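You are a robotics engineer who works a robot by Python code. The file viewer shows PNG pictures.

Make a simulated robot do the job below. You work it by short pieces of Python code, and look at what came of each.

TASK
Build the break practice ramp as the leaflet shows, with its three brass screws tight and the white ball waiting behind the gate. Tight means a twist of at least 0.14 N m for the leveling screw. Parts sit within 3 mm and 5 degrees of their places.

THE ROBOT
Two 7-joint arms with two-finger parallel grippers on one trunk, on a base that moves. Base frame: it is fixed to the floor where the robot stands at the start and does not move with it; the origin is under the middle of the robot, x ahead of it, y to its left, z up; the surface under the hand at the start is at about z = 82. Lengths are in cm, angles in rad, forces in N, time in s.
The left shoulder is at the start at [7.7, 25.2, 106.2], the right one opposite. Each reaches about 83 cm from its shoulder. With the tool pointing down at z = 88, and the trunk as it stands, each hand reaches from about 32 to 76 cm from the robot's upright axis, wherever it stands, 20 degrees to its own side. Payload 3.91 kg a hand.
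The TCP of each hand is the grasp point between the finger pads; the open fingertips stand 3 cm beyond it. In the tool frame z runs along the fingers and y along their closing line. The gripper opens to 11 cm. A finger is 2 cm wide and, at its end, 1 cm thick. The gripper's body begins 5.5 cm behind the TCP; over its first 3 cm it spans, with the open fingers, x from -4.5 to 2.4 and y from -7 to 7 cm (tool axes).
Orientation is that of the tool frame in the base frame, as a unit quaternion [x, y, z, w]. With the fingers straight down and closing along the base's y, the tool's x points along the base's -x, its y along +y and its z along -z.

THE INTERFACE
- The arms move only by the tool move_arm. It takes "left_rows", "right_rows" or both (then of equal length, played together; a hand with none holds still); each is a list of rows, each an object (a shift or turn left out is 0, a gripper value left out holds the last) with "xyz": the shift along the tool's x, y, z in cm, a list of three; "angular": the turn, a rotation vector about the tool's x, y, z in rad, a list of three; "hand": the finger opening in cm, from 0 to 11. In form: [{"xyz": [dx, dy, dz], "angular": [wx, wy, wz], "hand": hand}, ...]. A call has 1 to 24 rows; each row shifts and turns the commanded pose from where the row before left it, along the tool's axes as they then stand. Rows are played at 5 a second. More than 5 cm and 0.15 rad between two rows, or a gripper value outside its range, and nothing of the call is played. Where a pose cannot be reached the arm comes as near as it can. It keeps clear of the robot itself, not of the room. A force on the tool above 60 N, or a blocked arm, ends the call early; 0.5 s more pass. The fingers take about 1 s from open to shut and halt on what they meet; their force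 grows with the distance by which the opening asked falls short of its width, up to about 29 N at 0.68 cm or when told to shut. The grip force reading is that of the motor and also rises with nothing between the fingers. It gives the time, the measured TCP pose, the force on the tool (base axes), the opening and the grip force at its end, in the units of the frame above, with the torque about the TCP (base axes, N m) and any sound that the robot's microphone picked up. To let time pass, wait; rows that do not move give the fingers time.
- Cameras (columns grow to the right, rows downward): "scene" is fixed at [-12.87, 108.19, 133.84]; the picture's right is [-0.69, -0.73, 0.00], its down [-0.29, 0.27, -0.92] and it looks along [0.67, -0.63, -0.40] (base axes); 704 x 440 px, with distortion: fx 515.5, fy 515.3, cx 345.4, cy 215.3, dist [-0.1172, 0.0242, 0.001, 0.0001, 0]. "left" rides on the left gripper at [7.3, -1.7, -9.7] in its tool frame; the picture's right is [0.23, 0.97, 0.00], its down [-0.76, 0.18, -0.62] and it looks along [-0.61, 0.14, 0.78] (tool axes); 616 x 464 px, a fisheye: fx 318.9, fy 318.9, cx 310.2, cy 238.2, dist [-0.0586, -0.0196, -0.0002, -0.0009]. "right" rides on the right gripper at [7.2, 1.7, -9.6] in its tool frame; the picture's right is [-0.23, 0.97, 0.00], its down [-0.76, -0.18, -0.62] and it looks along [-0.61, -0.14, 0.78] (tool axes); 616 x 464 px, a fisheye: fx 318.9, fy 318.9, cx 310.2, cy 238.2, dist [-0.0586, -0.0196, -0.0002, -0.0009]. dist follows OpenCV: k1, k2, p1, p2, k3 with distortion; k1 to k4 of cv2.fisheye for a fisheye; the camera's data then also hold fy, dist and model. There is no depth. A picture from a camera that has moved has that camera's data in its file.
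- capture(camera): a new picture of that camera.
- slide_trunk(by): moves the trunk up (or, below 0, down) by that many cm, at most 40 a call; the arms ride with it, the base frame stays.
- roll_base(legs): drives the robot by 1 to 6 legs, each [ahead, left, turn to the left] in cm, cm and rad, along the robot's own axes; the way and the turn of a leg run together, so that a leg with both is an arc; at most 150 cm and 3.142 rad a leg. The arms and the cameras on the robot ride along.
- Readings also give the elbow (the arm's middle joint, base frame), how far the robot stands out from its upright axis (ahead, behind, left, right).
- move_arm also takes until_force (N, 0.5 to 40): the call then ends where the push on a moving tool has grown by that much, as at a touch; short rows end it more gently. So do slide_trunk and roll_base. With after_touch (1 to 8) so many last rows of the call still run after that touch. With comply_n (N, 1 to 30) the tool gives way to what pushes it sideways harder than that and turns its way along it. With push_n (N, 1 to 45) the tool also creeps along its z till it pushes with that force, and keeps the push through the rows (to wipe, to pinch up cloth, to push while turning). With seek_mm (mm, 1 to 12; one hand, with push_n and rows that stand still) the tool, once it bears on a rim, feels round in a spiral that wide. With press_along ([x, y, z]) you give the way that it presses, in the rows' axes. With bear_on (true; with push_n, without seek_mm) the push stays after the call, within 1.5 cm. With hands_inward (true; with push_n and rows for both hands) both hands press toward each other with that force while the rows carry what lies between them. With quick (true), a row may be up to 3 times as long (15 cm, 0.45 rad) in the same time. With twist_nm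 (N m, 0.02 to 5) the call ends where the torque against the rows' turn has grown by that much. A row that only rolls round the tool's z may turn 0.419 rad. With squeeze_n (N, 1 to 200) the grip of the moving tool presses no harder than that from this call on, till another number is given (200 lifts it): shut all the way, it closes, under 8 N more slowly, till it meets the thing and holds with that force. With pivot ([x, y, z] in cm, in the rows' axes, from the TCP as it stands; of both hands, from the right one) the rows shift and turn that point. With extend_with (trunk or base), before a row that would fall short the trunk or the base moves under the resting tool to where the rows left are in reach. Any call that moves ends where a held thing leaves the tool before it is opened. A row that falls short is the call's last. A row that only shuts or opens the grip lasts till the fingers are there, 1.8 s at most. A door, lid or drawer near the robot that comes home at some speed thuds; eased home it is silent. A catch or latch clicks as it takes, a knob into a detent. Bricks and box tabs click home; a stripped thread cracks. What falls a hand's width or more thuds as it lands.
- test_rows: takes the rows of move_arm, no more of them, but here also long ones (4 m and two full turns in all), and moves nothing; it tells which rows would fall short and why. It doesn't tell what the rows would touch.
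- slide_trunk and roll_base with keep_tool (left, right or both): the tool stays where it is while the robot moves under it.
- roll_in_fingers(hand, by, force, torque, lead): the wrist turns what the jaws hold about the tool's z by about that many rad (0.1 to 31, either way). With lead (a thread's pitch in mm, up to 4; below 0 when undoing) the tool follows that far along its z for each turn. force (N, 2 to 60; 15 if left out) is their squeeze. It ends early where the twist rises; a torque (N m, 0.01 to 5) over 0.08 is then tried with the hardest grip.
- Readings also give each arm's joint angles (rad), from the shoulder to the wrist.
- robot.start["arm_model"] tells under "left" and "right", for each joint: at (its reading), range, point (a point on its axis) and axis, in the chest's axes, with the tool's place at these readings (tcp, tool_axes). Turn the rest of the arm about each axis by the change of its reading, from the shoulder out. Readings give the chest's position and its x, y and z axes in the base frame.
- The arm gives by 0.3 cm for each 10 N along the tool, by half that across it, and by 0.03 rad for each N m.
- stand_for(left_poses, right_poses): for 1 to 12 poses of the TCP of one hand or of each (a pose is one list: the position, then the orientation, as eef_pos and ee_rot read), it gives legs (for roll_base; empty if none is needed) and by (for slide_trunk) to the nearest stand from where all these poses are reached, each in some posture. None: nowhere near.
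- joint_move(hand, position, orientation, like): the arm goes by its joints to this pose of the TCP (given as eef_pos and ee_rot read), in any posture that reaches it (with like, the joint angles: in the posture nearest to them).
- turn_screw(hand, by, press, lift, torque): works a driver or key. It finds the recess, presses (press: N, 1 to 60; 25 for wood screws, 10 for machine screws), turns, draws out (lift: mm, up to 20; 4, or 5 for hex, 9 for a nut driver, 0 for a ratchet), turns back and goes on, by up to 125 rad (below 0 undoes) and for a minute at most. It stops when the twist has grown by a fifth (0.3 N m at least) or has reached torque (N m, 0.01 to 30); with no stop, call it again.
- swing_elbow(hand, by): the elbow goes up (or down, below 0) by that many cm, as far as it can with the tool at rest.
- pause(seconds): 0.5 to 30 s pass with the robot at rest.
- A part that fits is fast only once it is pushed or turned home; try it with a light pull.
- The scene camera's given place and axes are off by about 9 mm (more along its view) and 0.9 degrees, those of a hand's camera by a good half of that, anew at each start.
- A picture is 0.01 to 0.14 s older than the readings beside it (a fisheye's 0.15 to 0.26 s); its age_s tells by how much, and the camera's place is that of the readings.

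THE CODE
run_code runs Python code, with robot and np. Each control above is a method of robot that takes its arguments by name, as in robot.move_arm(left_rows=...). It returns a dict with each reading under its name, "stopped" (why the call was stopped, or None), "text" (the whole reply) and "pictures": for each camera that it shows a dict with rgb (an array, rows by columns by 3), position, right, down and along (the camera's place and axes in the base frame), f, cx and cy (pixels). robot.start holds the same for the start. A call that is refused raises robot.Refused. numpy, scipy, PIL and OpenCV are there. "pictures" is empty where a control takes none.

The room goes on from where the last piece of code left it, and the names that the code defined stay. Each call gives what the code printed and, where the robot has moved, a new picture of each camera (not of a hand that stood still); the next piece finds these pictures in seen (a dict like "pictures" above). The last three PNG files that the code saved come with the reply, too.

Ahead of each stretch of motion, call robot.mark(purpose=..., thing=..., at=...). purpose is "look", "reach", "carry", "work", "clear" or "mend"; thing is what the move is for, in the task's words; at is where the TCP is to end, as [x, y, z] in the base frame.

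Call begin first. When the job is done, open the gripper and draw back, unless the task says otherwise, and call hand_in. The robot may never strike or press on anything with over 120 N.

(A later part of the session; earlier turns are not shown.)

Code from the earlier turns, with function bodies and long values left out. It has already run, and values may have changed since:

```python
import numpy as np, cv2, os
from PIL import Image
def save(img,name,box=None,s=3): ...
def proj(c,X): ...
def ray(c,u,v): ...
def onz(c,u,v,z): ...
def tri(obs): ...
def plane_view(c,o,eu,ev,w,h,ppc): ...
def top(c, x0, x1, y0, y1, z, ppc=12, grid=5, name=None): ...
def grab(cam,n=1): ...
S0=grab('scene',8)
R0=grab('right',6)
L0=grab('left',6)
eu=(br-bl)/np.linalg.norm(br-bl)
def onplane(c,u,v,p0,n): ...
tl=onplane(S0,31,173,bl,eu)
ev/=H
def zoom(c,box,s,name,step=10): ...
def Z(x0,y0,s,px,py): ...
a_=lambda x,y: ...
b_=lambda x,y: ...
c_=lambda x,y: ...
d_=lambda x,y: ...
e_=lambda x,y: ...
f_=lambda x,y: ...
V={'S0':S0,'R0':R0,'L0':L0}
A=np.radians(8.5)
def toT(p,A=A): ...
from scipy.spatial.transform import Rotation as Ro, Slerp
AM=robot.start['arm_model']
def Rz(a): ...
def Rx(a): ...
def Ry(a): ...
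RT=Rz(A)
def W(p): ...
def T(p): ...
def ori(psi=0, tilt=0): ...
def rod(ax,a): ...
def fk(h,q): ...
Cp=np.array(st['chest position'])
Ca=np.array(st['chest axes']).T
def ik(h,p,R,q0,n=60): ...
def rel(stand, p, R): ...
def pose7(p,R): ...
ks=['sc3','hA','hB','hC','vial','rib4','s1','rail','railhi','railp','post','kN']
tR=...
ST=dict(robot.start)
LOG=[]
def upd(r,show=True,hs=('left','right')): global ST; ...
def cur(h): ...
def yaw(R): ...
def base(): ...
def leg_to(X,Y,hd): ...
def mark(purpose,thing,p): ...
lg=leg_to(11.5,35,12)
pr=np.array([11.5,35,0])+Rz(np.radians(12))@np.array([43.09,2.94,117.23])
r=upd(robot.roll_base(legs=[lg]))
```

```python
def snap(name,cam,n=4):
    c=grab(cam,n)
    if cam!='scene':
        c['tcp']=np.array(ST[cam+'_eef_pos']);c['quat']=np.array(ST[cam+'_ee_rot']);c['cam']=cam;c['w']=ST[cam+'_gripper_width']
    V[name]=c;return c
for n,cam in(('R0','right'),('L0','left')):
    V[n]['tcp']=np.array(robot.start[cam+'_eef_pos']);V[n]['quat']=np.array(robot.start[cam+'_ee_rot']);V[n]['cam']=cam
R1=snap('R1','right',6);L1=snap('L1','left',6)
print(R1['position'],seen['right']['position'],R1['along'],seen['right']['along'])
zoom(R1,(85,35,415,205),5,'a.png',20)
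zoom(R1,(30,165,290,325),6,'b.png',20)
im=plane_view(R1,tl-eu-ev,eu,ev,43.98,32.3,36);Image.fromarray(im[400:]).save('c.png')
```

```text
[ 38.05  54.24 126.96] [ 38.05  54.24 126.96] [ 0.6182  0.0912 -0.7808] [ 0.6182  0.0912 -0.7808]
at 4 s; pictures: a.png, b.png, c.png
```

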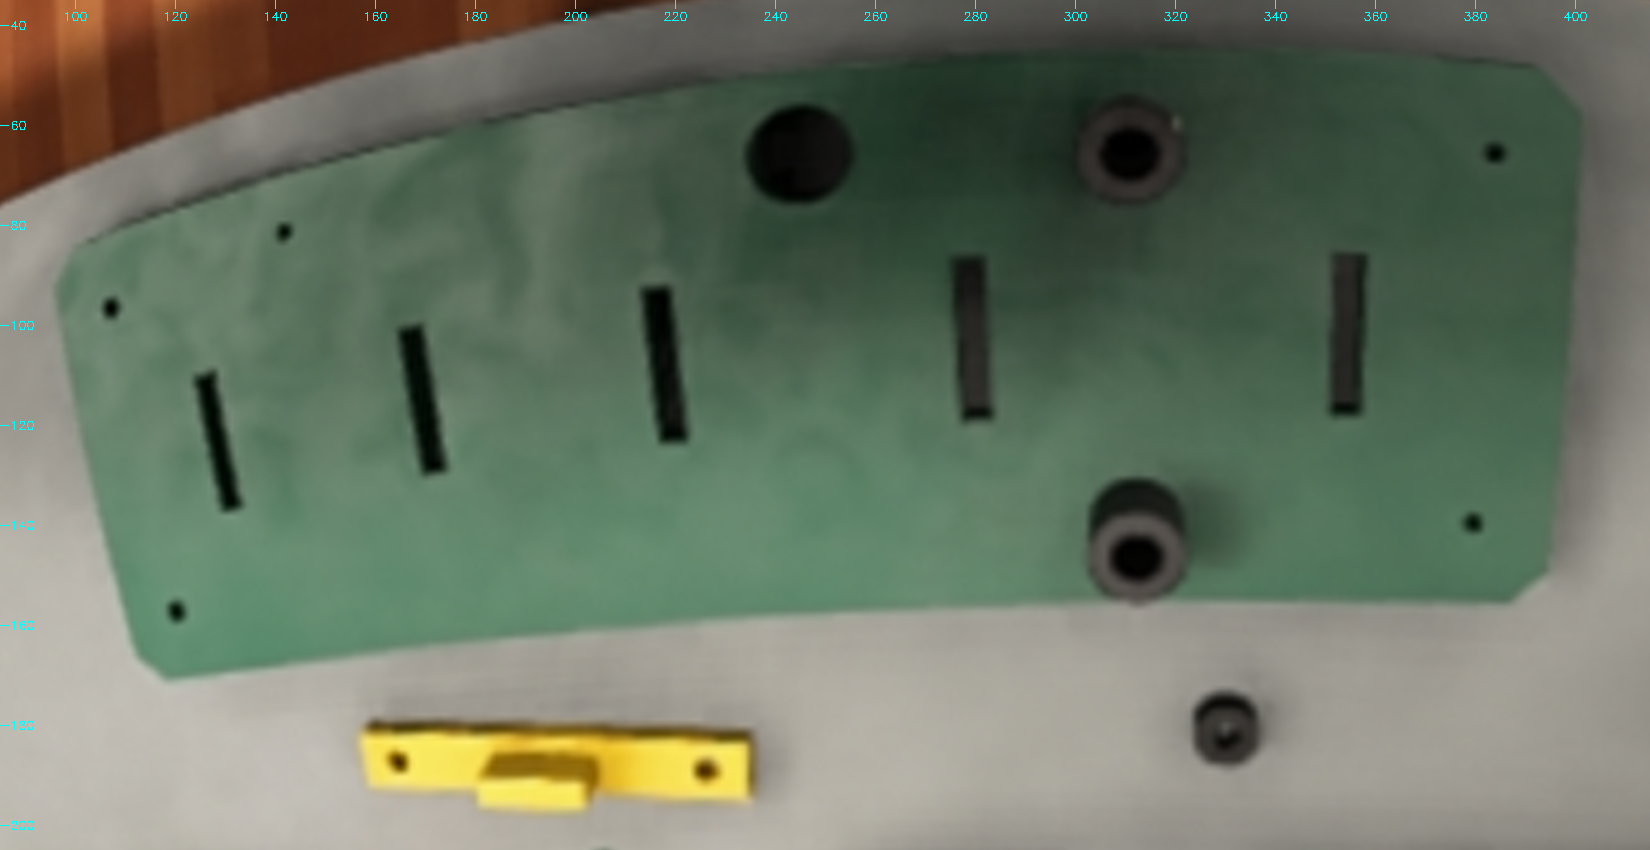

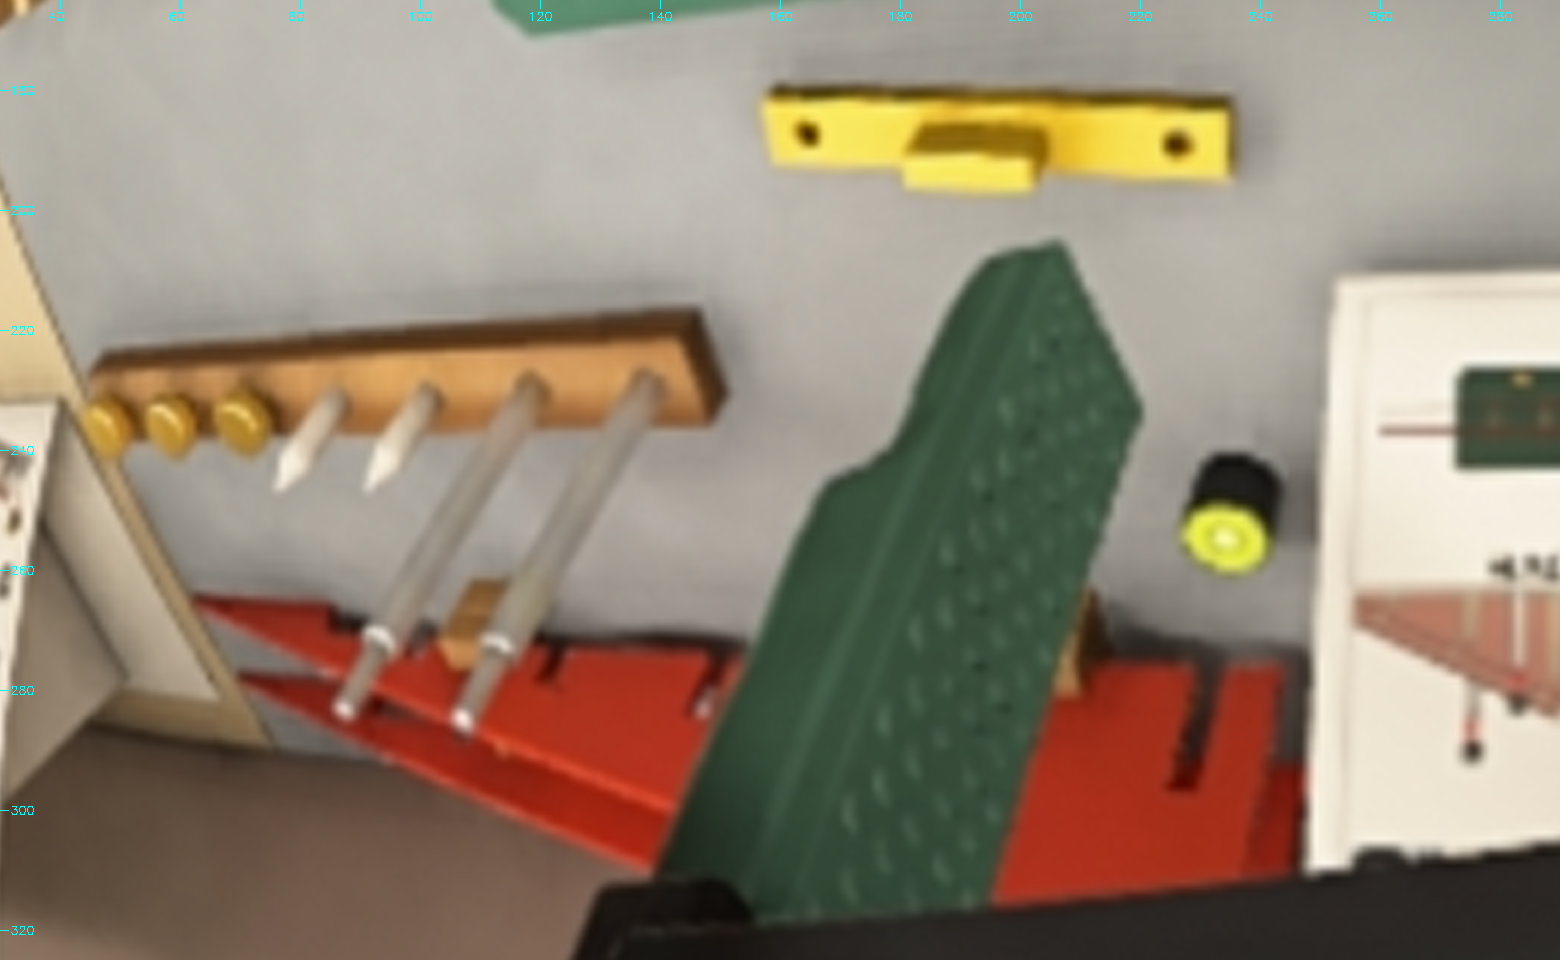

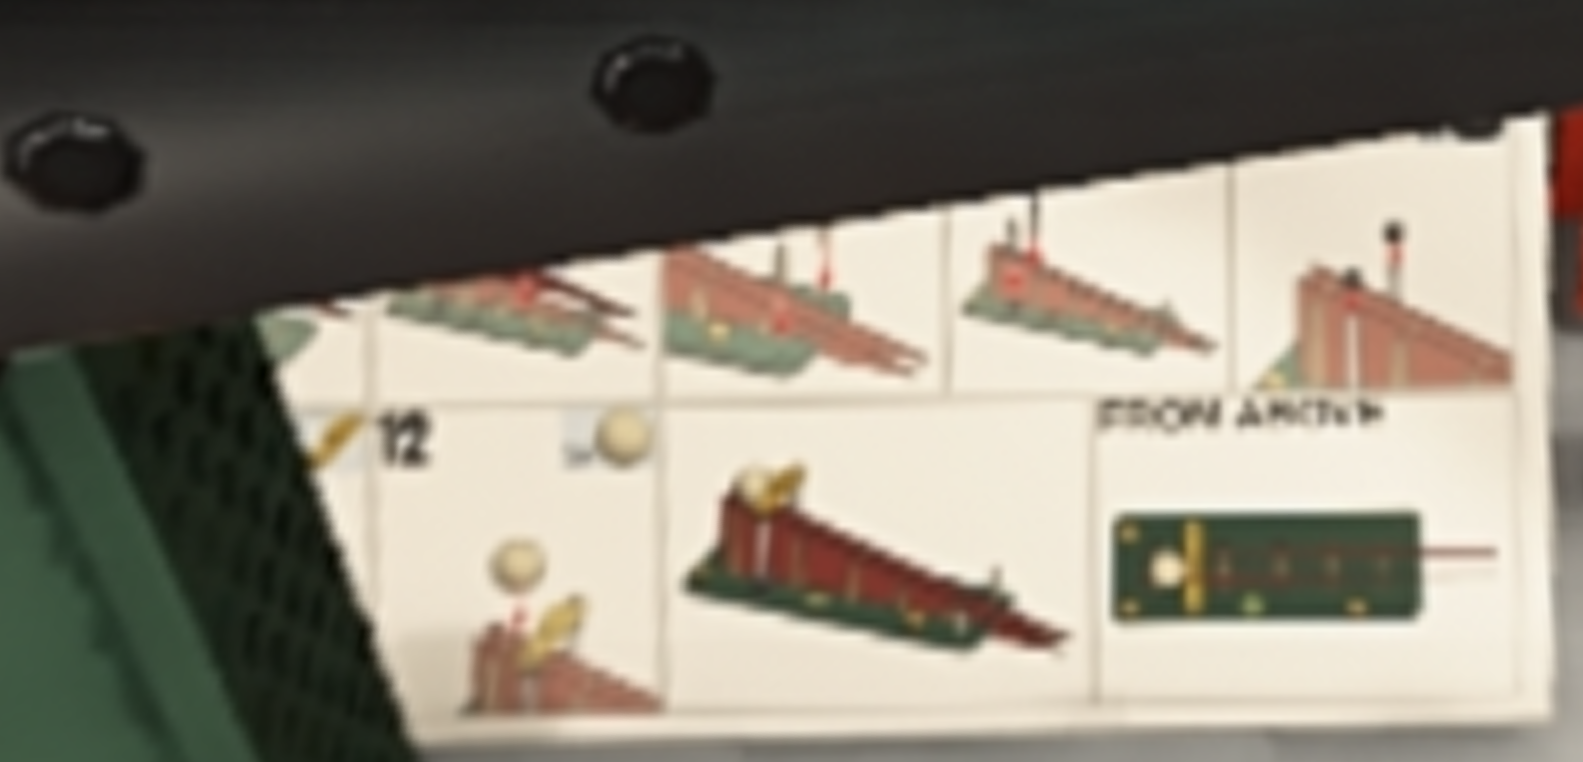

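```python
def curve(pts,rad=6):
    pts=[np.array(p,float) for p in pts];out=[pts[0]]
    for i in range(1,len(pts)-1):
        a,b,c=pts[i-1],pts[i],pts[i+1];la=np.linalg.norm(b-a);lc=np.linalg.norm(c-b)
        r=rad[i-1] if hasattr(rad,'__len__') else rad
        ra=min(r,la*(1 if i==1 else .5));rc=min(r,lc*(1 if i==len(pts)-2 else .5))
        s=b+(a-b)/max(la,1e-9)*ra;e=b+(c-b)/max(lc,1e-9)*rc
        for t in np.linspace(0,1,15):out.append((1-t)**2*s+2*t*(1-t)*b+t*t*e)
    out.append(pts[-1]);out=np.array(out)
    s=np.r_[0,np.cumsum(np.linalg.norm(np.diff(out,axis=0),axis=1))]
    return out,s
def prof(n,ease=True):
    if not ease or n<4:return np.arange(1,n+1)/n
    k=max(1.,min(3.,n/4));i=np.arange(n)+.5
    v=np.minimum(1,np.minimum(i+.3,n-i+.3)/k);return np.cumsum(v)/v.sum()
def plan(h,pts,R1=None,w=None,n=None,rad=6,rr=(0,1),wr=(0,1),v=4.2,om=0.135,ease=True,start=None,rv=None):
    p0,R0=start if start is not None else cur(h)
    R1=R0 if R1 is None else R1
    cv,s=curve([p0]+list(pts),rad);L=s[-1]
    rv=Ro.from_matrix(R1@R0.T).as_rotvec() if rv is None else np.array(rv,float)
    w0=min(11,ST[h+'_gripper_width'])
    def mk(n):
        rows=[];poses=[];p,R=p0,R0;ok=True
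        for f in prof(n,ease):
            pn=np.array([np.interp(f*L,s,cv[:,k]) for k in range(3)]) if L>1e-6 else p0
            g=np.clip((f-rr[0])/(rr[1]-rr[0]),0,1)
            Rn=Ro.from_rotvec(rv*g).as_matrix()@R0
            d=R.T@(pn-p);a=Ro.from_matrix(R.T@Rn).as_rotvec()
            row={'xyz':[float(x) for x in d],'angular':[float(x) for x in a]}
            if w is not None:
                gw=np.clip((f-wr[0])/(wr[1]-wr[0]),0,1)
                if gw>0:row['hand']=float(w if abs(w-w0)<1.5 else w0+(w-w0)*gw)
            if np.linalg.norm(d)>v or np.linalg.norm(a)>om:ok=False
            rows.append(row);poses.append((pn,Rn));p,R=pn,Rn
        return rows,poses,ok
    if n is None:
        for n in range(1,80):
            rows,poses,ok=mk(n)
            if ok:break
    else:
        rows,poses,ok=mk(n)
        if not ok:print('over the step limit')
    return rows,poses
def test(**k):print(robot.test_rows(**k)['text'])
def mv(hs=None,**k):
    r=robot.move_arm(**k);upd(r,True,hs or [h for h in('left','right') if h+'_rows' in k]);return r
MOUNT={}
for h,c in(('left',[L0,L1]),('right',[R0,R1])):
    ps=[];Rs=[]
    for x in c:
        Rt=Ro.from_quat(x['quat']).as_matrix();ps.append(Rt.T@(x['position']-x['tcp']));Rs.append(Rt.T@np.c_[x['right'],x['down'],x['along']])
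    MOUNT[h]=(np.mean(ps,0),Ro.from_matrix(np.mean(Rs,0)).as_matrix());print(h,np.round(ps,3),MOUNT[h][1].round(4))
def simcam(h,p,R):
    c=dict(R1);Rc=RT@R@MOUNT[h][1];c['position']=W(p+R@MOUNT[h][0]);c['right'],c['down'],c['along']=Rc.T;return c
Rl=ori(-4,47);camp=np.array([60.5,60,112]);pl=camp-Rl@MOUNT['left'][0];print(pl)
c=simcam('left',pl,Rl)
for d in(3.2,12,20.8,29.6):print(d,[proj(c,tl+eu*u+ev*d)[0].round() for u in(1,11,21,31,41)])
rowsR,_=plan('right',[[62,22,115],[76.5,-5,107],[77.5,-6.7,98]],ori(-50),w=4.6,rad=15);print(len(rowsR))
rowsL,_=plan('left',[[50,72,114],pl],Rl,n=len(rowsR),rad=15)
test(left_rows=rowsL,right_rows=rowsR)
```

```text
left [[ 7.363 -1.545 -9.912]
 [ 7.329 -1.664 -9.8  ]] [[ 0.2266 -0.7617 -0.607 ]
 [ 0.974   0.1759  0.1428]
 [-0.0021 -0.6236  0.7818]]
right [[ 7.231  1.6   -9.744]
 [ 7.303  1.678 -9.755]] [[-2.274e-01 -7.621e-01 -6.062e-01]
 [ 9.738e-01 -1.782e-01 -1.412e-01]
 [-4.000e-04 -6.224e-01  7.827e-01]]
[ 72.80032729  60.74855799 110.65110103]
3.2 [array([472., 230.]), array([389., 211.]), array([286., 192.]), array([184., 176.]), array([106., 166.])]
12 [array([497., 154.]), array([412., 123.]), array([303.,  98.]), array([195.,  85.]), array([112.,  86.])]
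20.8 [array([512.,  78.]), array([430.,  39.]), array([323.,  10.]), array([214.,   2.]), array([130.,  12.])]
29.6 [array([515.,  16.]), array([438., -26.]), array([339., -54.]), array([238., -60.]), array([156., -46.])]
19
left hand would fall short: row 18, 19 (row 18: joint 2 at its end (1 is at the shoulder); short by 0.8 cm and 0.017 rad; another posture of the arm reaches the last pose; with extend_with the robot looks for a place from which the rows are in reach)
at 4 s; pictures: scene
```

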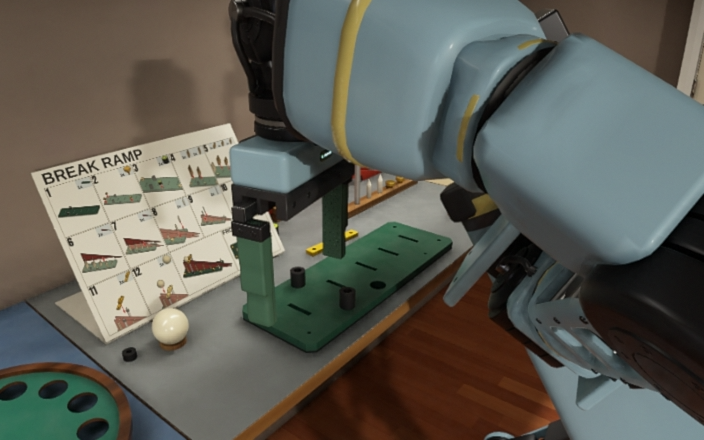

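```python
def longrows(h,seq,start=None):
    p,R=start if start is not None else cur(h);rows=[]
    for pn,Rn in seq:
        pn=np.array(pn,float);rows.append({'xyz':[float(x) for x in R.T@(pn-p)],'angular':[float(x) for x in Ro.from_matrix(R.T@Rn).as_rotvec()]});p,R=pn,Rn
    return rows
for ps,cp in((-15,[60,66,112]),(-4,[58,62,112]),(10,[58,58,112])):
    Rl=ori(ps,47);pl=np.array(cp)-Rl@MOUNT['left'][0];print(ps,pl.round(1))
    rowsL,_=plan('left',[[50,72,114],pl],Rl,n=19,rad=15);test(left_rows=rowsL)
for ps in(0,45,90,-45):
    print('psi',ps)
    test(left_rows=longrows('left',[([69,79.6,95],ori(ps)),([69,79.6,85],ori(ps)),([62,60,105],ori(ps)),([62,48,102],ori(ps)),([50.4,48,102],ori(ps)),([70,51,100],ori(ps)),([70,51,85],ori(ps))]))
def chest():
    return T(ST['chest position']),RT.T@np.array(ST['chest axes']).T
def ikT(h,p,R,q0=None):
    cp,ca=chest();q,err,mg,pts=ik(h,ca.T@(np.array(p)-cp),ca.T@R,ST[h+'_joint angles'] if q0 is None else q0);return q.round(2),round(err,2),round(mg,2),(cp+ca@pts[3]).round(0)
rng=np.random.default_rng(0)
Rl=ori(-4,47);pl=camp-Rl@MOUNT['left'][0]
print(ikT('left',pl,Rl))
for i in range(8):
    rg=np.array(AM['left']['range']);print(ikT('left',pl,Rl,rng.uniform(rg[:,0],rg[:,1])))
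```

```text
-15 [ 72.2  64.4 110.7]
every row is in reach
-4 [ 70.3  62.7 110.7]
every row is in reach
10 [ 69.8  61.7 110.7]
left hand would fall short: row 18, 19 (row 18: joint 2 at its end (1 is at the shoulder); short by 0.4 cm and 0.0 rad; another posture of the arm reaches the last pose; with extend_with the robot looks for a place from which the rows are in reach)
psi 0
left hand would fall short: row 2, 3, 4, 5, 6, 7 (row 2: joint 2 at its end (1 is at the shoulder); short by 9.9 cm and 0.0 rad; another posture of the arm reaches the last pose; with extend_with the robot looks for a place from which the rows are in reach)
psi 45
left hand would fall short: row 2, 3, 4, 5, 6, 7 (row 2: joint 2 at its end (1 is at the shoulder); short by 9.9 cm and 0.0 rad; another posture of the arm reaches the last pose; with extend_with the robot looks for a place from which the rows are in reach)
psi 90
left hand would fall short: row 1, 3, 4, 5, 6, 7 (row 1: joint 2 at its end (1 is at the shoulder); short by 0.5 cm and 0.017 rad; another posture of the arm reaches the last pose; with extend_with the robot looks for a place from which the rows are in reach)
psi -45
left hand would fall short: row 2, 3, 4, 5, 6, 7 (row 2: joint 2 at its end (1 is at the shoulder); short by 9.9 cm and 0.0 rad; another posture of the arm reaches the last pose; with extend_with the robot looks for a place from which the rows are in reach)
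(array([-0.49,  2.57,  1.38,  1.62,  1.4 , -1.06,  0.9 ]), np.float64(2.46), np.float64(0.0), array([ 35.,  83., 120.]))
(array([-1.15, -0.4 , -2.3 ,  0.03,  1.25,  2.01,  3.  ]), np.float64(147.92), np.float64(0.0), array([-11.,  41., 112.]))
(array([ 2.97, -0.4 ,  2.57,  1.84, -1.51, -0.78, -1.15]), np.float64(32.99), np.float64(0.0), array([ 38.,  56., 128.]))
(array([ 2.97, -0.4 ,  2.57,  1.84, -1.51, -0.78, -1.15]), np.float64(32.99), np.float64(0.0), array([ 38.,  56., 128.]))
(array([0.13, 2.57, 0.23, 1.79, 0.17, 0.1 , 2.91]), np.float64(30.04), np.float64(0.0), array([ 24.,  82., 131.]))
(array([ 1.72, -0.16, -0.15,  1.63, -2.86,  1.96,  3.  ]), np.float64(8.19), np.float64(0.0), array([45., 64., 96.]))
(array([-0.46,  2.57,  1.32,  1.62, -1.71,  1.02, -2.24]), np.float64(2.95), np.float64(0.0), array([ 35.,  83., 121.]))
(array([ 2.39,  0.54, -1.4 ,  1.62, -1.92,  1.28, -2.31]), np.float64(0.0), np.float64(0.58), array([ 38.,  83., 114.]))
(array([-0.46,  2.57,  1.33,  1.62, -1.71,  1.02, -2.24]), np.float64(2.93), np.float64(0.0), array([ 35.,  83., 121.]))
at 4 s; pictures: scene
```

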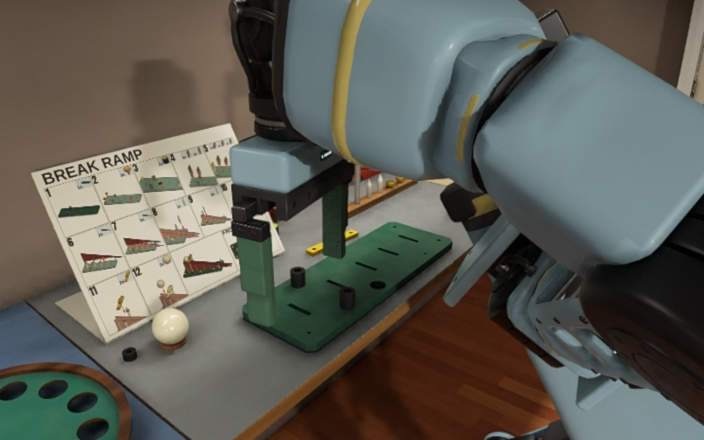

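```python
rowsR,_=plan('right',[[62,22,115],[76.5,-5,107],[77.6,-6.7,95]],ori(-50),w=4.6,rad=15)
mark('reach','brass screw',[77.6,-6.7,95])
mv(right_rows=rowsR)
R2=snap('R2','right')
cp,ca=chest()
Rl=ori(-4,47);pl=np.array([60.5,60,112])-Rl@MOUNT['left'][0]
qg=ikT('left',pl,Rl,[2.39,0.54,-1.4,1.62,1.22,-1.28,0.83]);print(qg)
q0=np.array(ST['left_joint angles'])
for t in np.linspace(0,1,11):
    p,R,pts,_=fk('left',q0+(qg[0]-q0)*t);print((cp+ca@p).round(0),(ca@R)[:,2].round(2),(cp+ca@pts[3]).round(0))
```

```text
t 8.0 stopped: None
  right T [77.55 -6.39 94.94] yaw -50.0 z [-0.005  0.003 -1.   ] F [-0.2  0.1  0.1] M [-0.   -0.03 -0.02] w 4.64 g 0.0 q [ 2.37  1.13 -1.69  1.16 -1.51  1.7  -2.01] el [ 48. -11. 110.]
  | right joints allow a turn about the tool's z of: [4.887, -0.873]
(array([ 2.27,  0.52, -1.23,  1.62,  1.12, -1.39,  0.79]), np.float64(0.0), np.float64(0.61), array([ 40.,  82., 111.]))
[ 30.  80. 114.] [ 0.  0. -1.] [  1.  87. 124.]
[ 32.  84. 112.] [ 0.15 -0.08 -0.99] [  1.  90. 119.]
[ 35.  87. 110.] [ 0.26 -0.14 -0.95] [  3.  93. 115.]
[ 39.  88. 108.] [ 0.35 -0.19 -0.92] [  6.  95. 110.]
[ 44.  88. 106.] [ 0.42 -0.23 -0.88] [ 10.  95. 107.]
[ 50.  87. 105.] [ 0.47 -0.25 -0.85] [ 15.  96. 105.]
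[ 56.  84. 105.] [ 0.51 -0.24 -0.83] [ 21.  95. 104.]
[ 61.  79. 105.] [ 0.54 -0.22 -0.81] [ 26.  93. 104.]
[ 66.  74. 106.] [ 0.59 -0.18 -0.79] [ 32.  90. 106.]
[ 70.  68. 108.] [ 0.66 -0.12 -0.75] [ 36.  87. 108.]
[ 73.  61. 111.] [ 0.73 -0.05 -0.68] [ 40.  83. 111.]
at 8 s; pictures: scene, right
```

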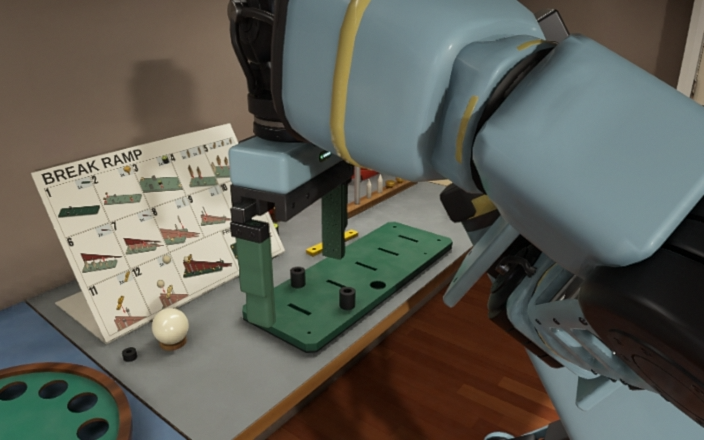

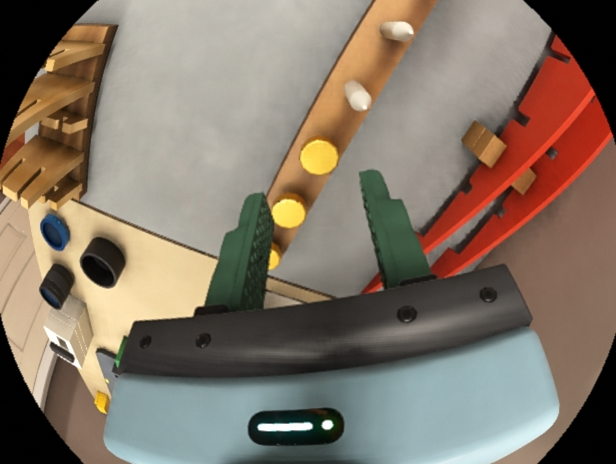

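```python
mark('look','leaflet',pl)
p7=pose7(pl,Rl)
r=upd(robot.joint_move(hand='left',position=p7[:3],orientation=p7[3:],like=[float(x) for x in qg[0]]))
L2=snap('L2','left',8)
im=plane_view(L2,tl-eu-ev,eu,ev,43.98,24,36);Image.fromarray(im).save('a.png')
```

```text
t 12.2 stopped: None
  left T [ 72.76  60.87 110.64] yaw -4.0 z [ 0.732 -0.052 -0.68 ] F [-0.1 -0.8 -1.1] M [0.   0.   0.05] w 10.99 g 0.1 q [ 2.33  0.53 -1.3   1.61  1.17 -1.35  0.8 ] el [ 39.  82. 112.]
  right T [77.53 -6.37 94.99] yaw -50.0 z [-0.005  0.003 -1.   ] F [ 0.6 -0.1  0. ] M [-0.   -0.03  0.04] w 4.64 g 0.1 q [ 2.38  1.13 -1.68  1.16 -1.51  1.71 -2.01] el [ 47. -11. 109.]
at 12 s; pictures: scene, left, a.png
```

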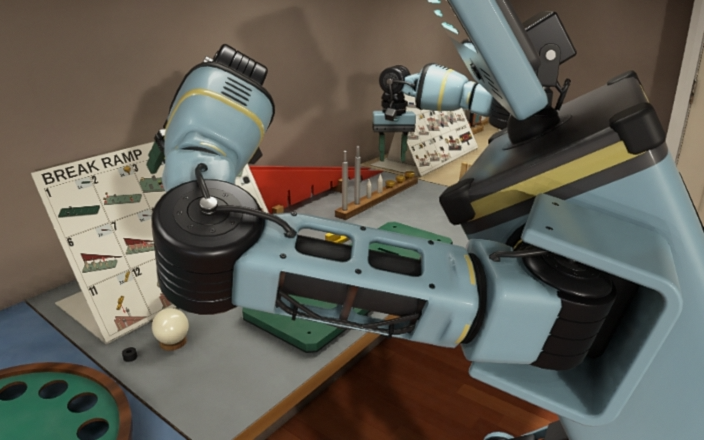

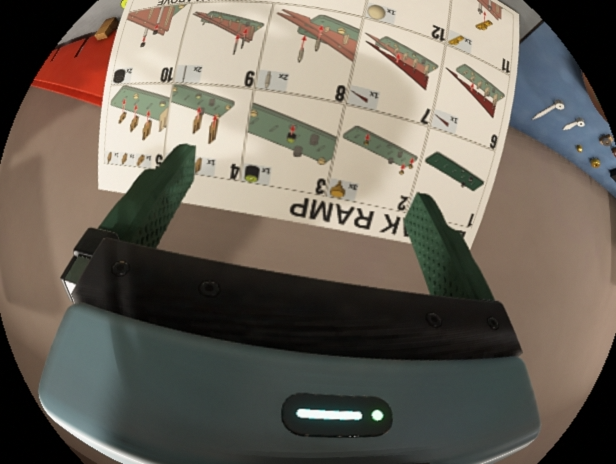

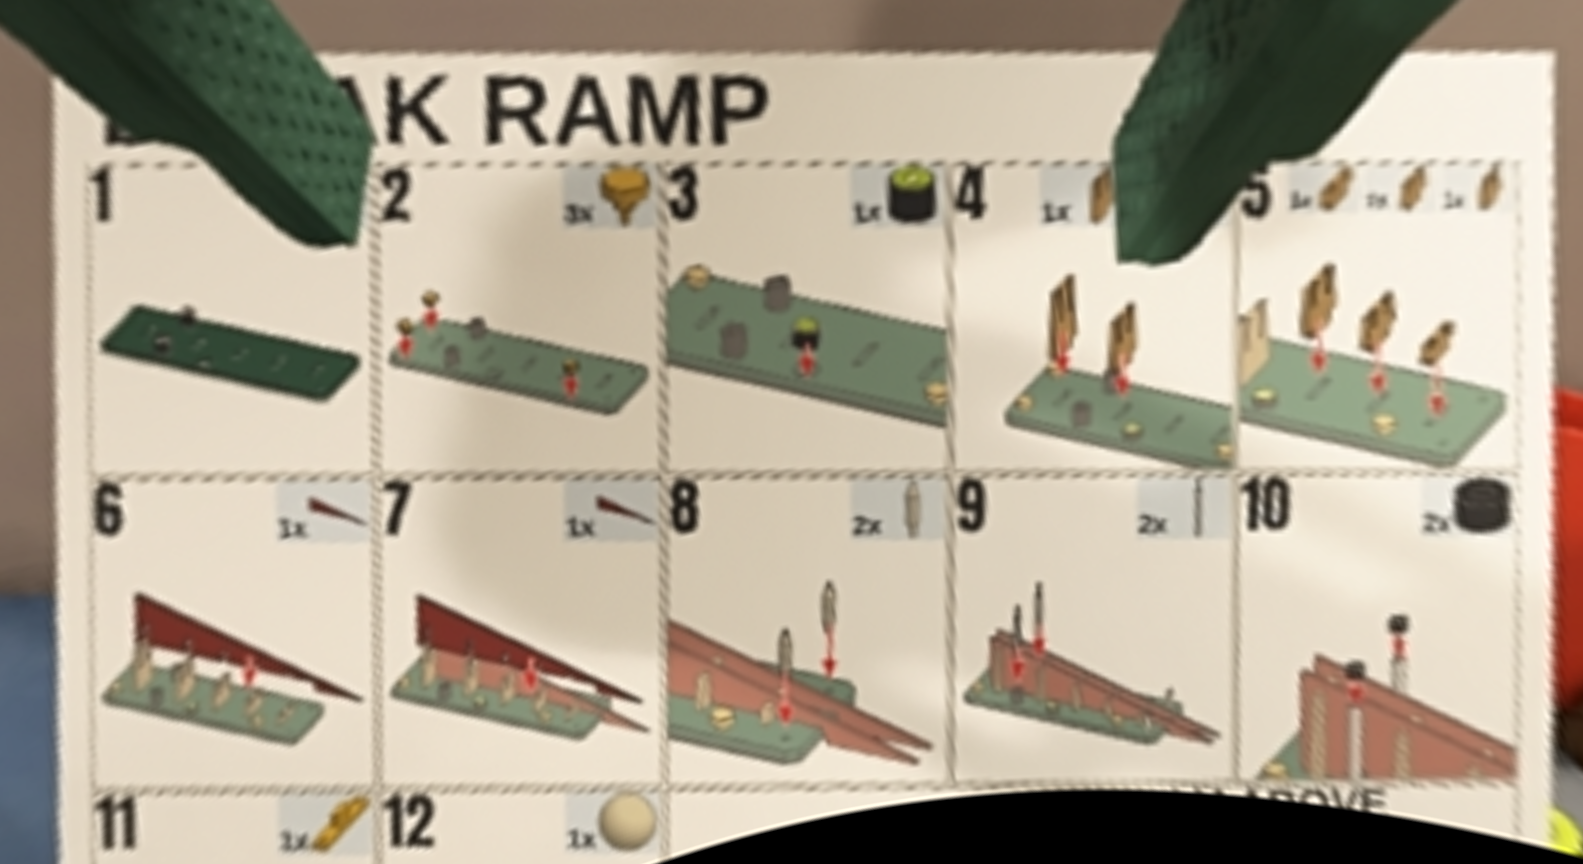

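```python
im=plane_view(L2,tl+eu*1.5+ev*12,eu,ev,16.5,9,95);Image.fromarray(im).save('a.png')
im=plane_view(L2,tl+eu*17+ev*12,eu,ev,24.5,9,65);Image.fromarray(im).save('b.png')
im=plane_view(L2,tl+eu*9+ev*3,eu,ev,24.5,9.5,65);Image.fromarray(im).save('c.png')
```

```text
at 12 s; pictures: a.png, b.png, c.png
```

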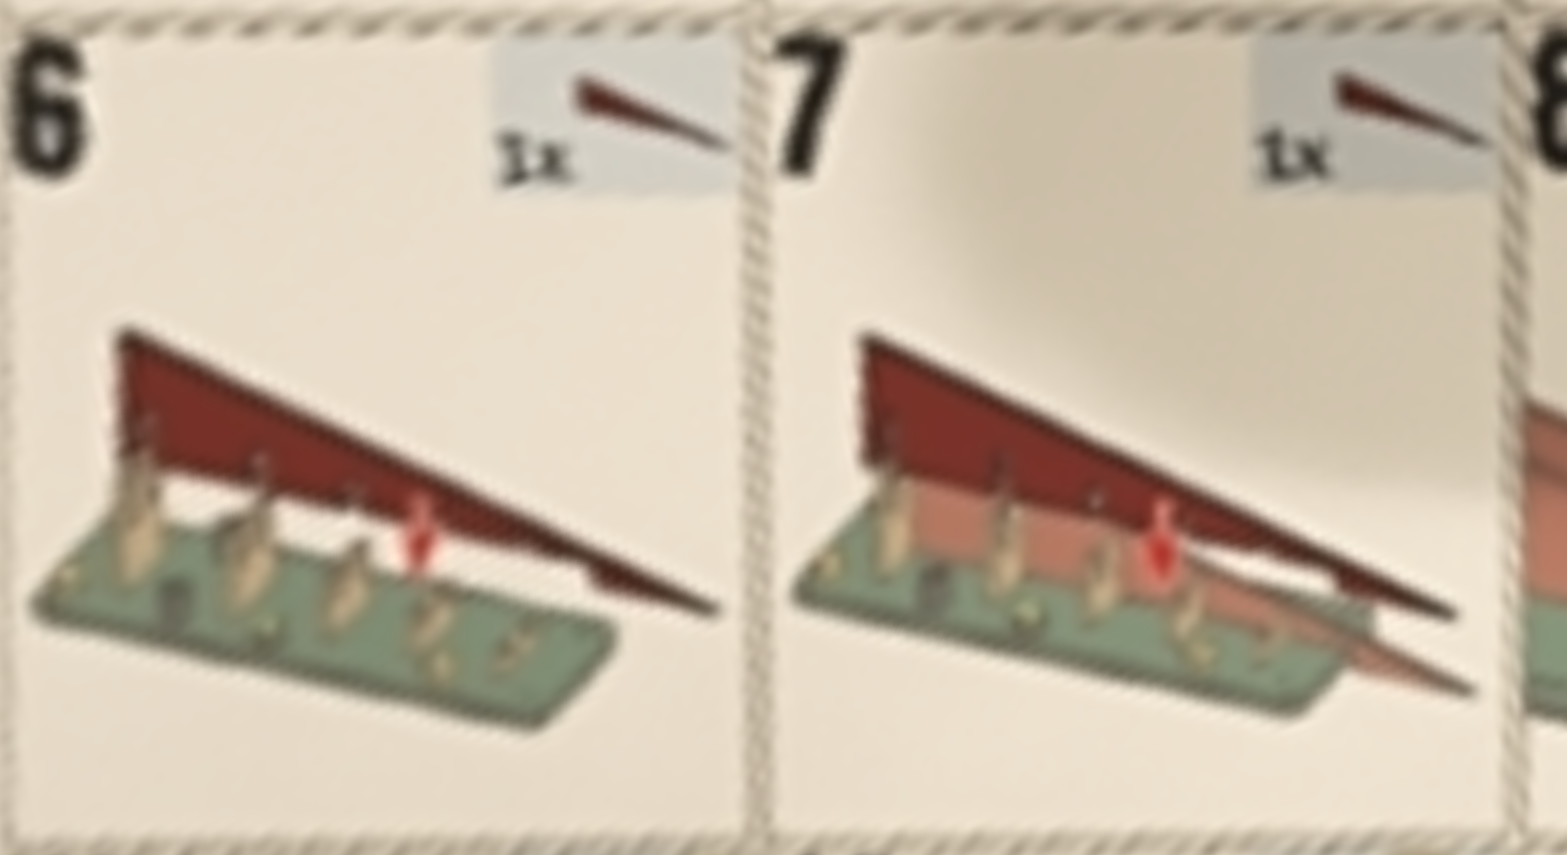

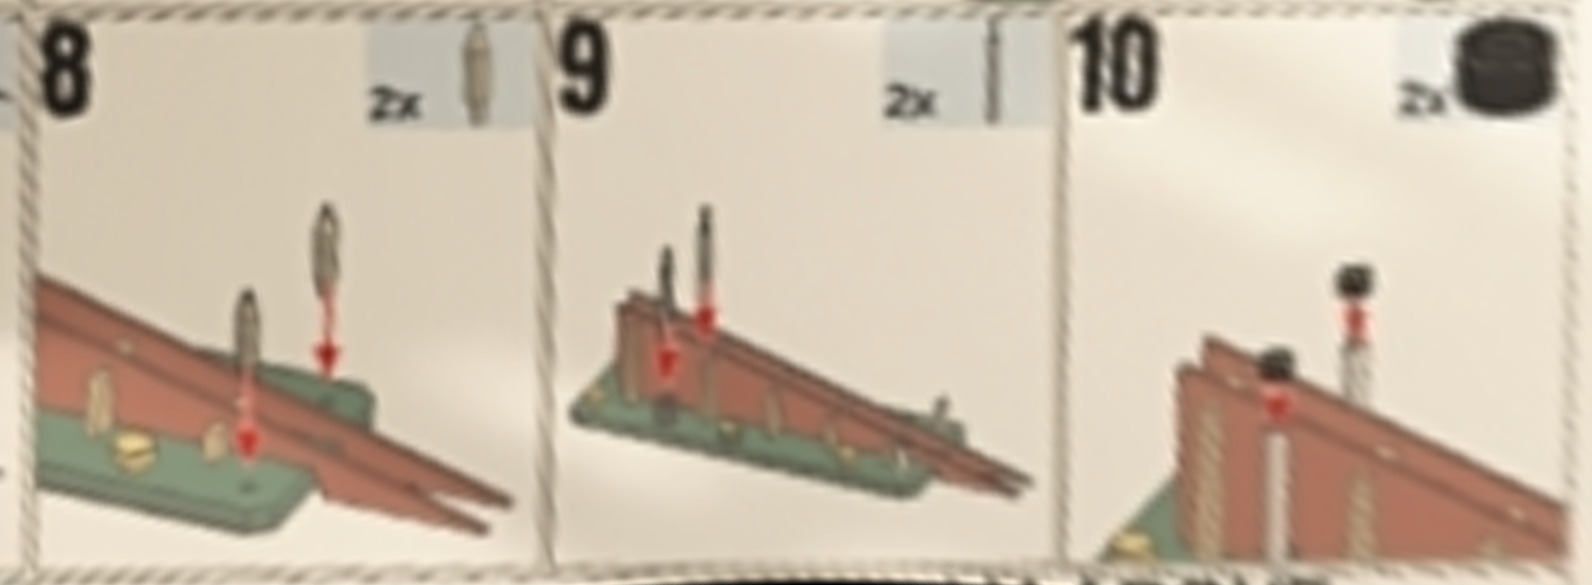

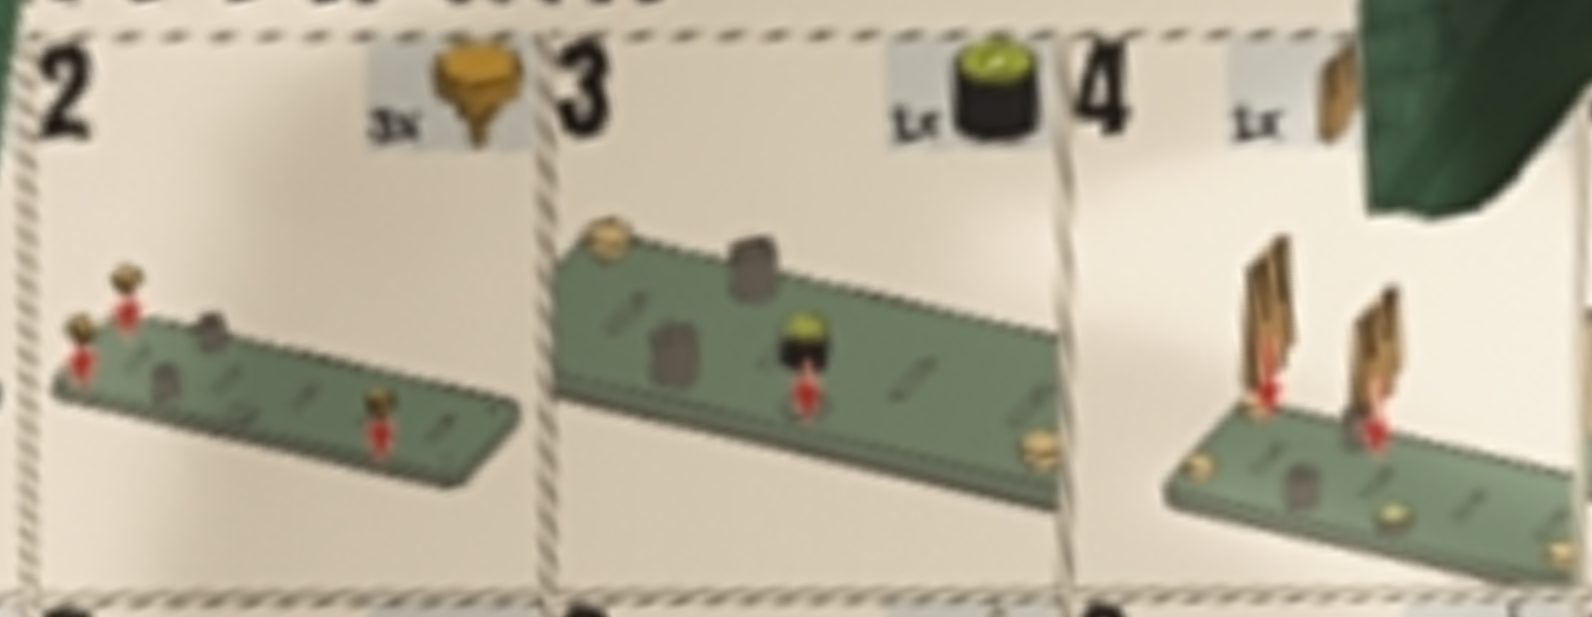

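```python
R2b=snap('R2b','right')
print(R2['position'],R2b['position'],R2['along'],R2b['along'])
zoom(R2b,(230,10,440,280),5,'a.png')
zoom(R2b,(380,30,616,300),5,'b.png')
zoom(R2b,(0,10,140,230),6,'c.png')
```

```text
[ 73.44  11.1  104.71] [ 73.41  11.12 104.76] [ 0.3584 -0.5059 -0.7846] [ 0.3593 -0.5057 -0.7843]
at 12 s; pictures: a.png, b.png, c.png
```

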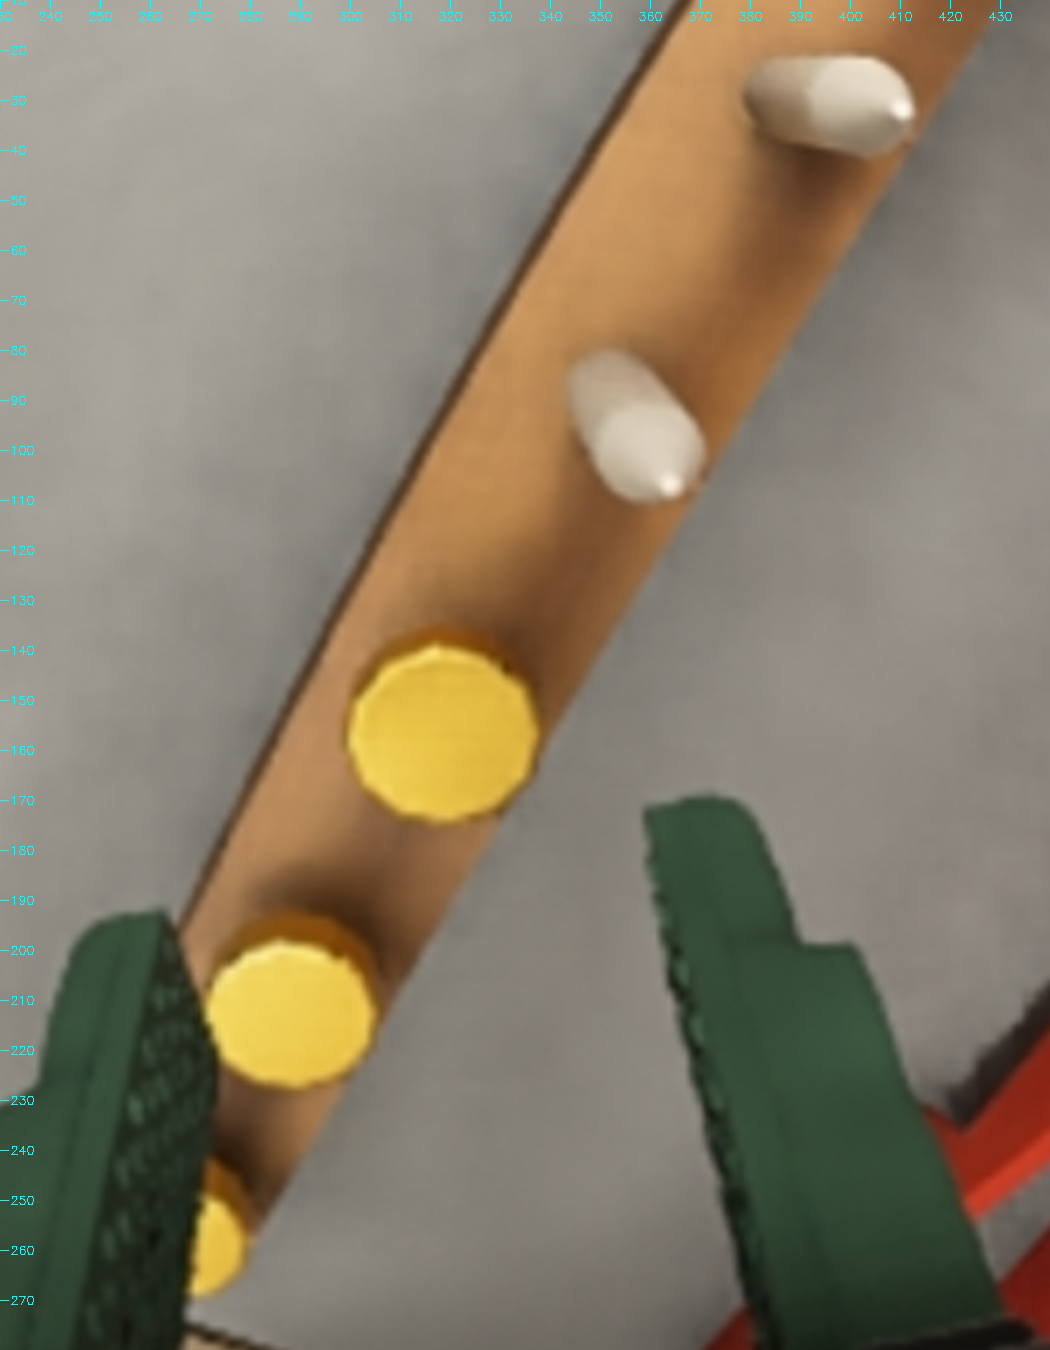

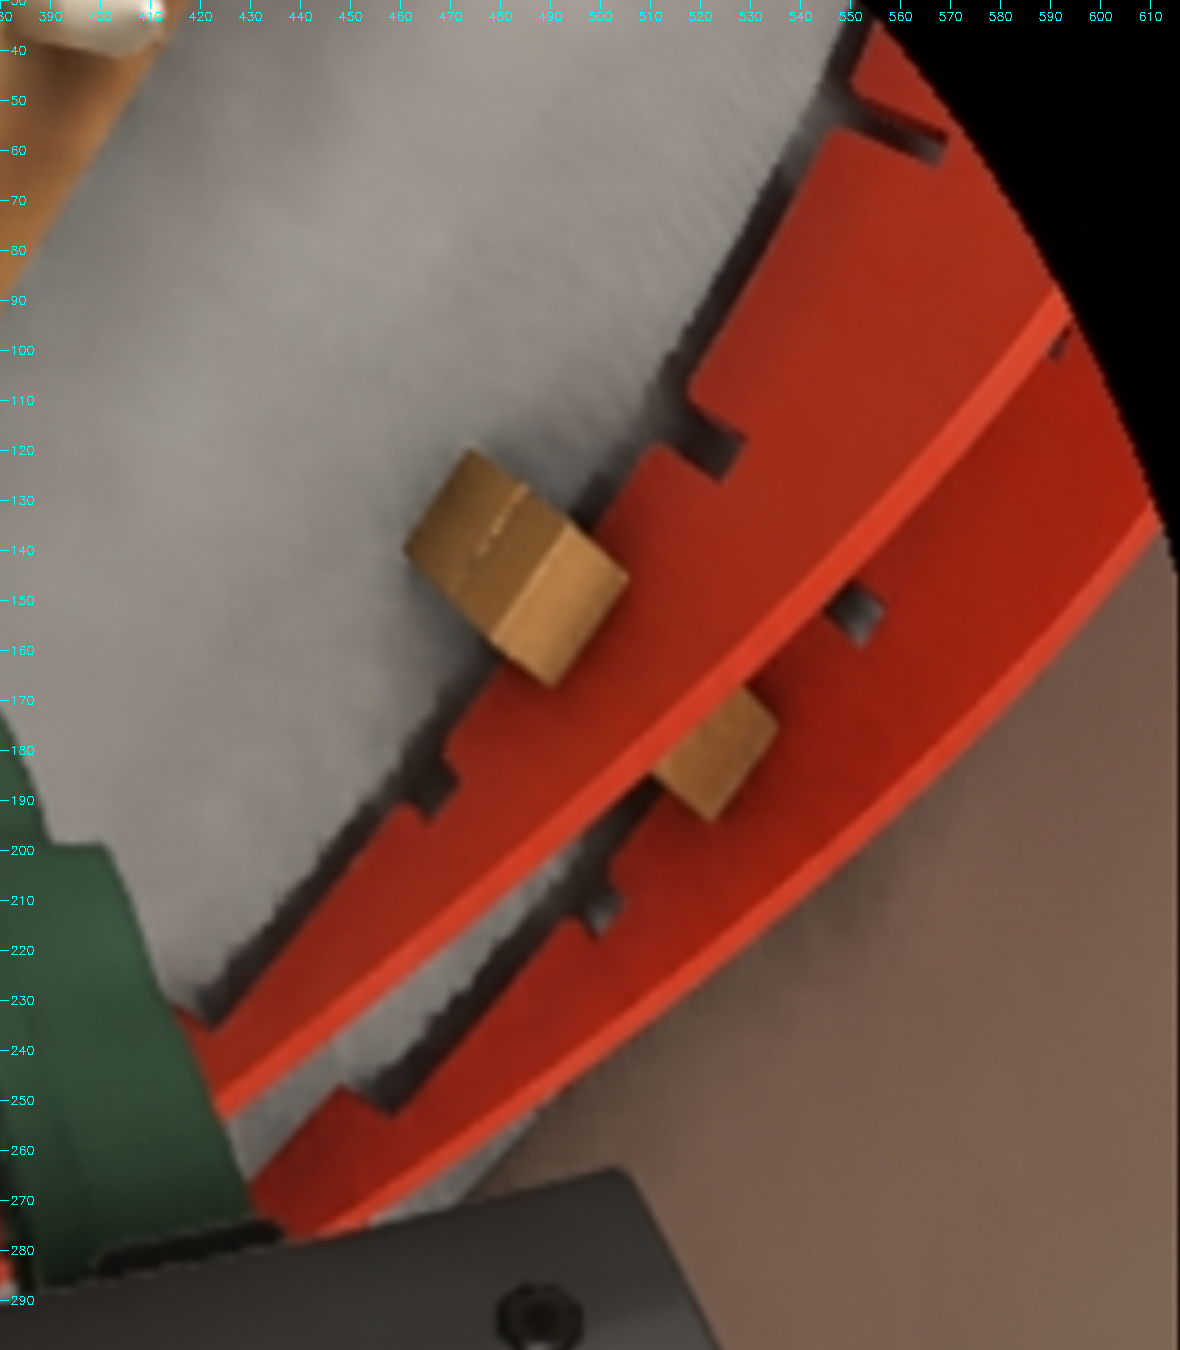

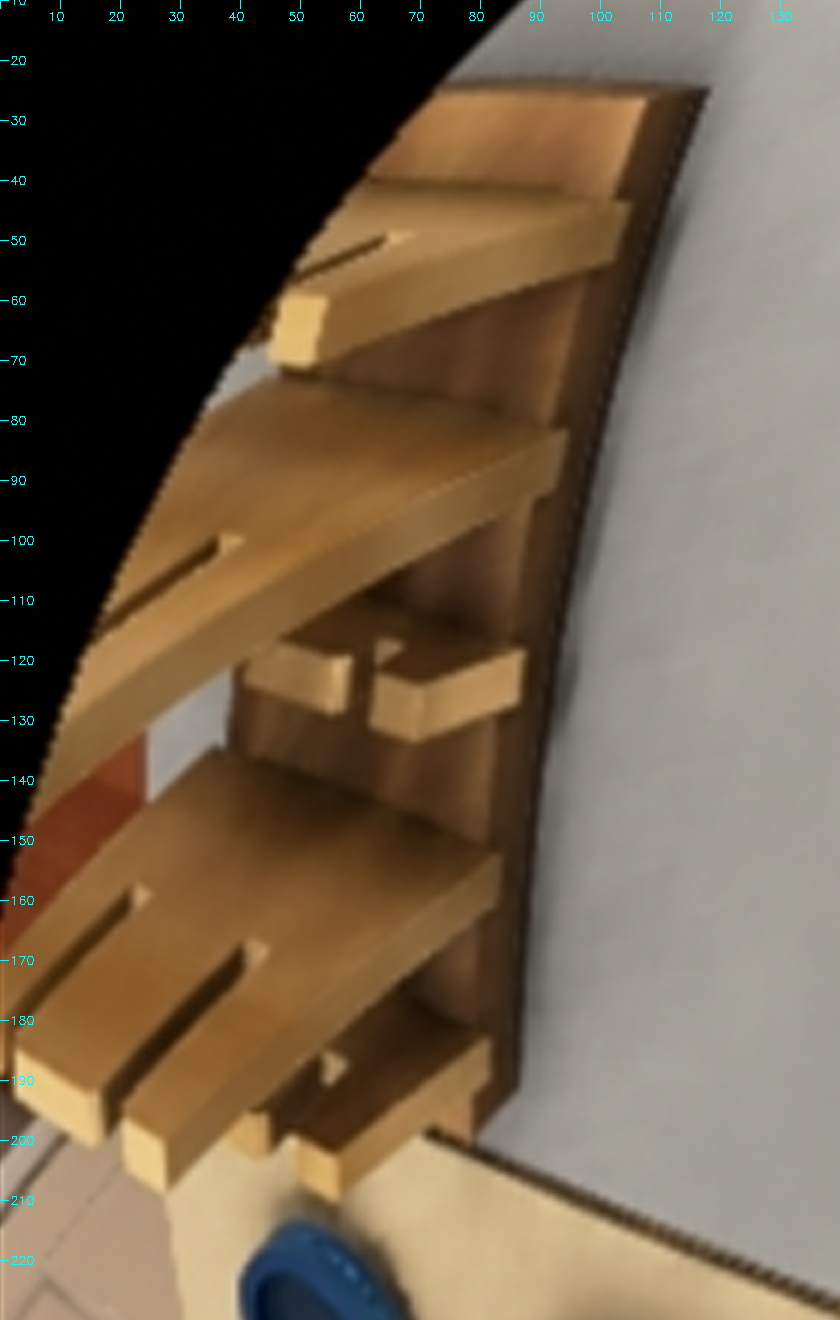

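```python
def multi(items,name,s=10,half=18,cols=4):
    ims=[]
    for it in items:
        c,u,v=it[:3];x0=int(round(u))-half;y0=int(round(v))-half
        im=zoom(c,(x0,y0,x0+2*half,y0+2*half),s,None,5 if s>=8 else 10).copy()
        q=(int(round((u-x0)*s)),int(round((v-y0)*s)));cv2.drawMarker(im,q,(255,0,255),cv2.MARKER_CROSS,9,1)
        if len(it)>3:cv2.putText(im,it[3],(40,im.shape[0]-8),0,0.6,(255,255,0),2)
        im[:,-2:]=255;im[-2:]=255;ims.append(im)
    while len(ims)%cols:ims.append(np.zeros_like(ims[0]))
    Image.fromarray(np.vstack([np.hstack(ims[i:i+cols]) for i in range(0,len(ims),cols)])).save(name)
def gam(c,g=0.6):
    d=dict(c);d['rgb']=(255*(c['rgb']/255.)**g).astype(np.uint8);return d
multi([(R1,422,161),(R1,423.5,194.5),(R1,207,205),(R1,220,233),(R2b,358.7,171),(R2b,263,191.5),(R2b,273.5,223),(gam(R2b),366,206),(L0,194,145),(L0,196,176),(L2,417,193),(L2,403,220)],'a.png')
```

```text
at 12 s; pictures: a.png
```

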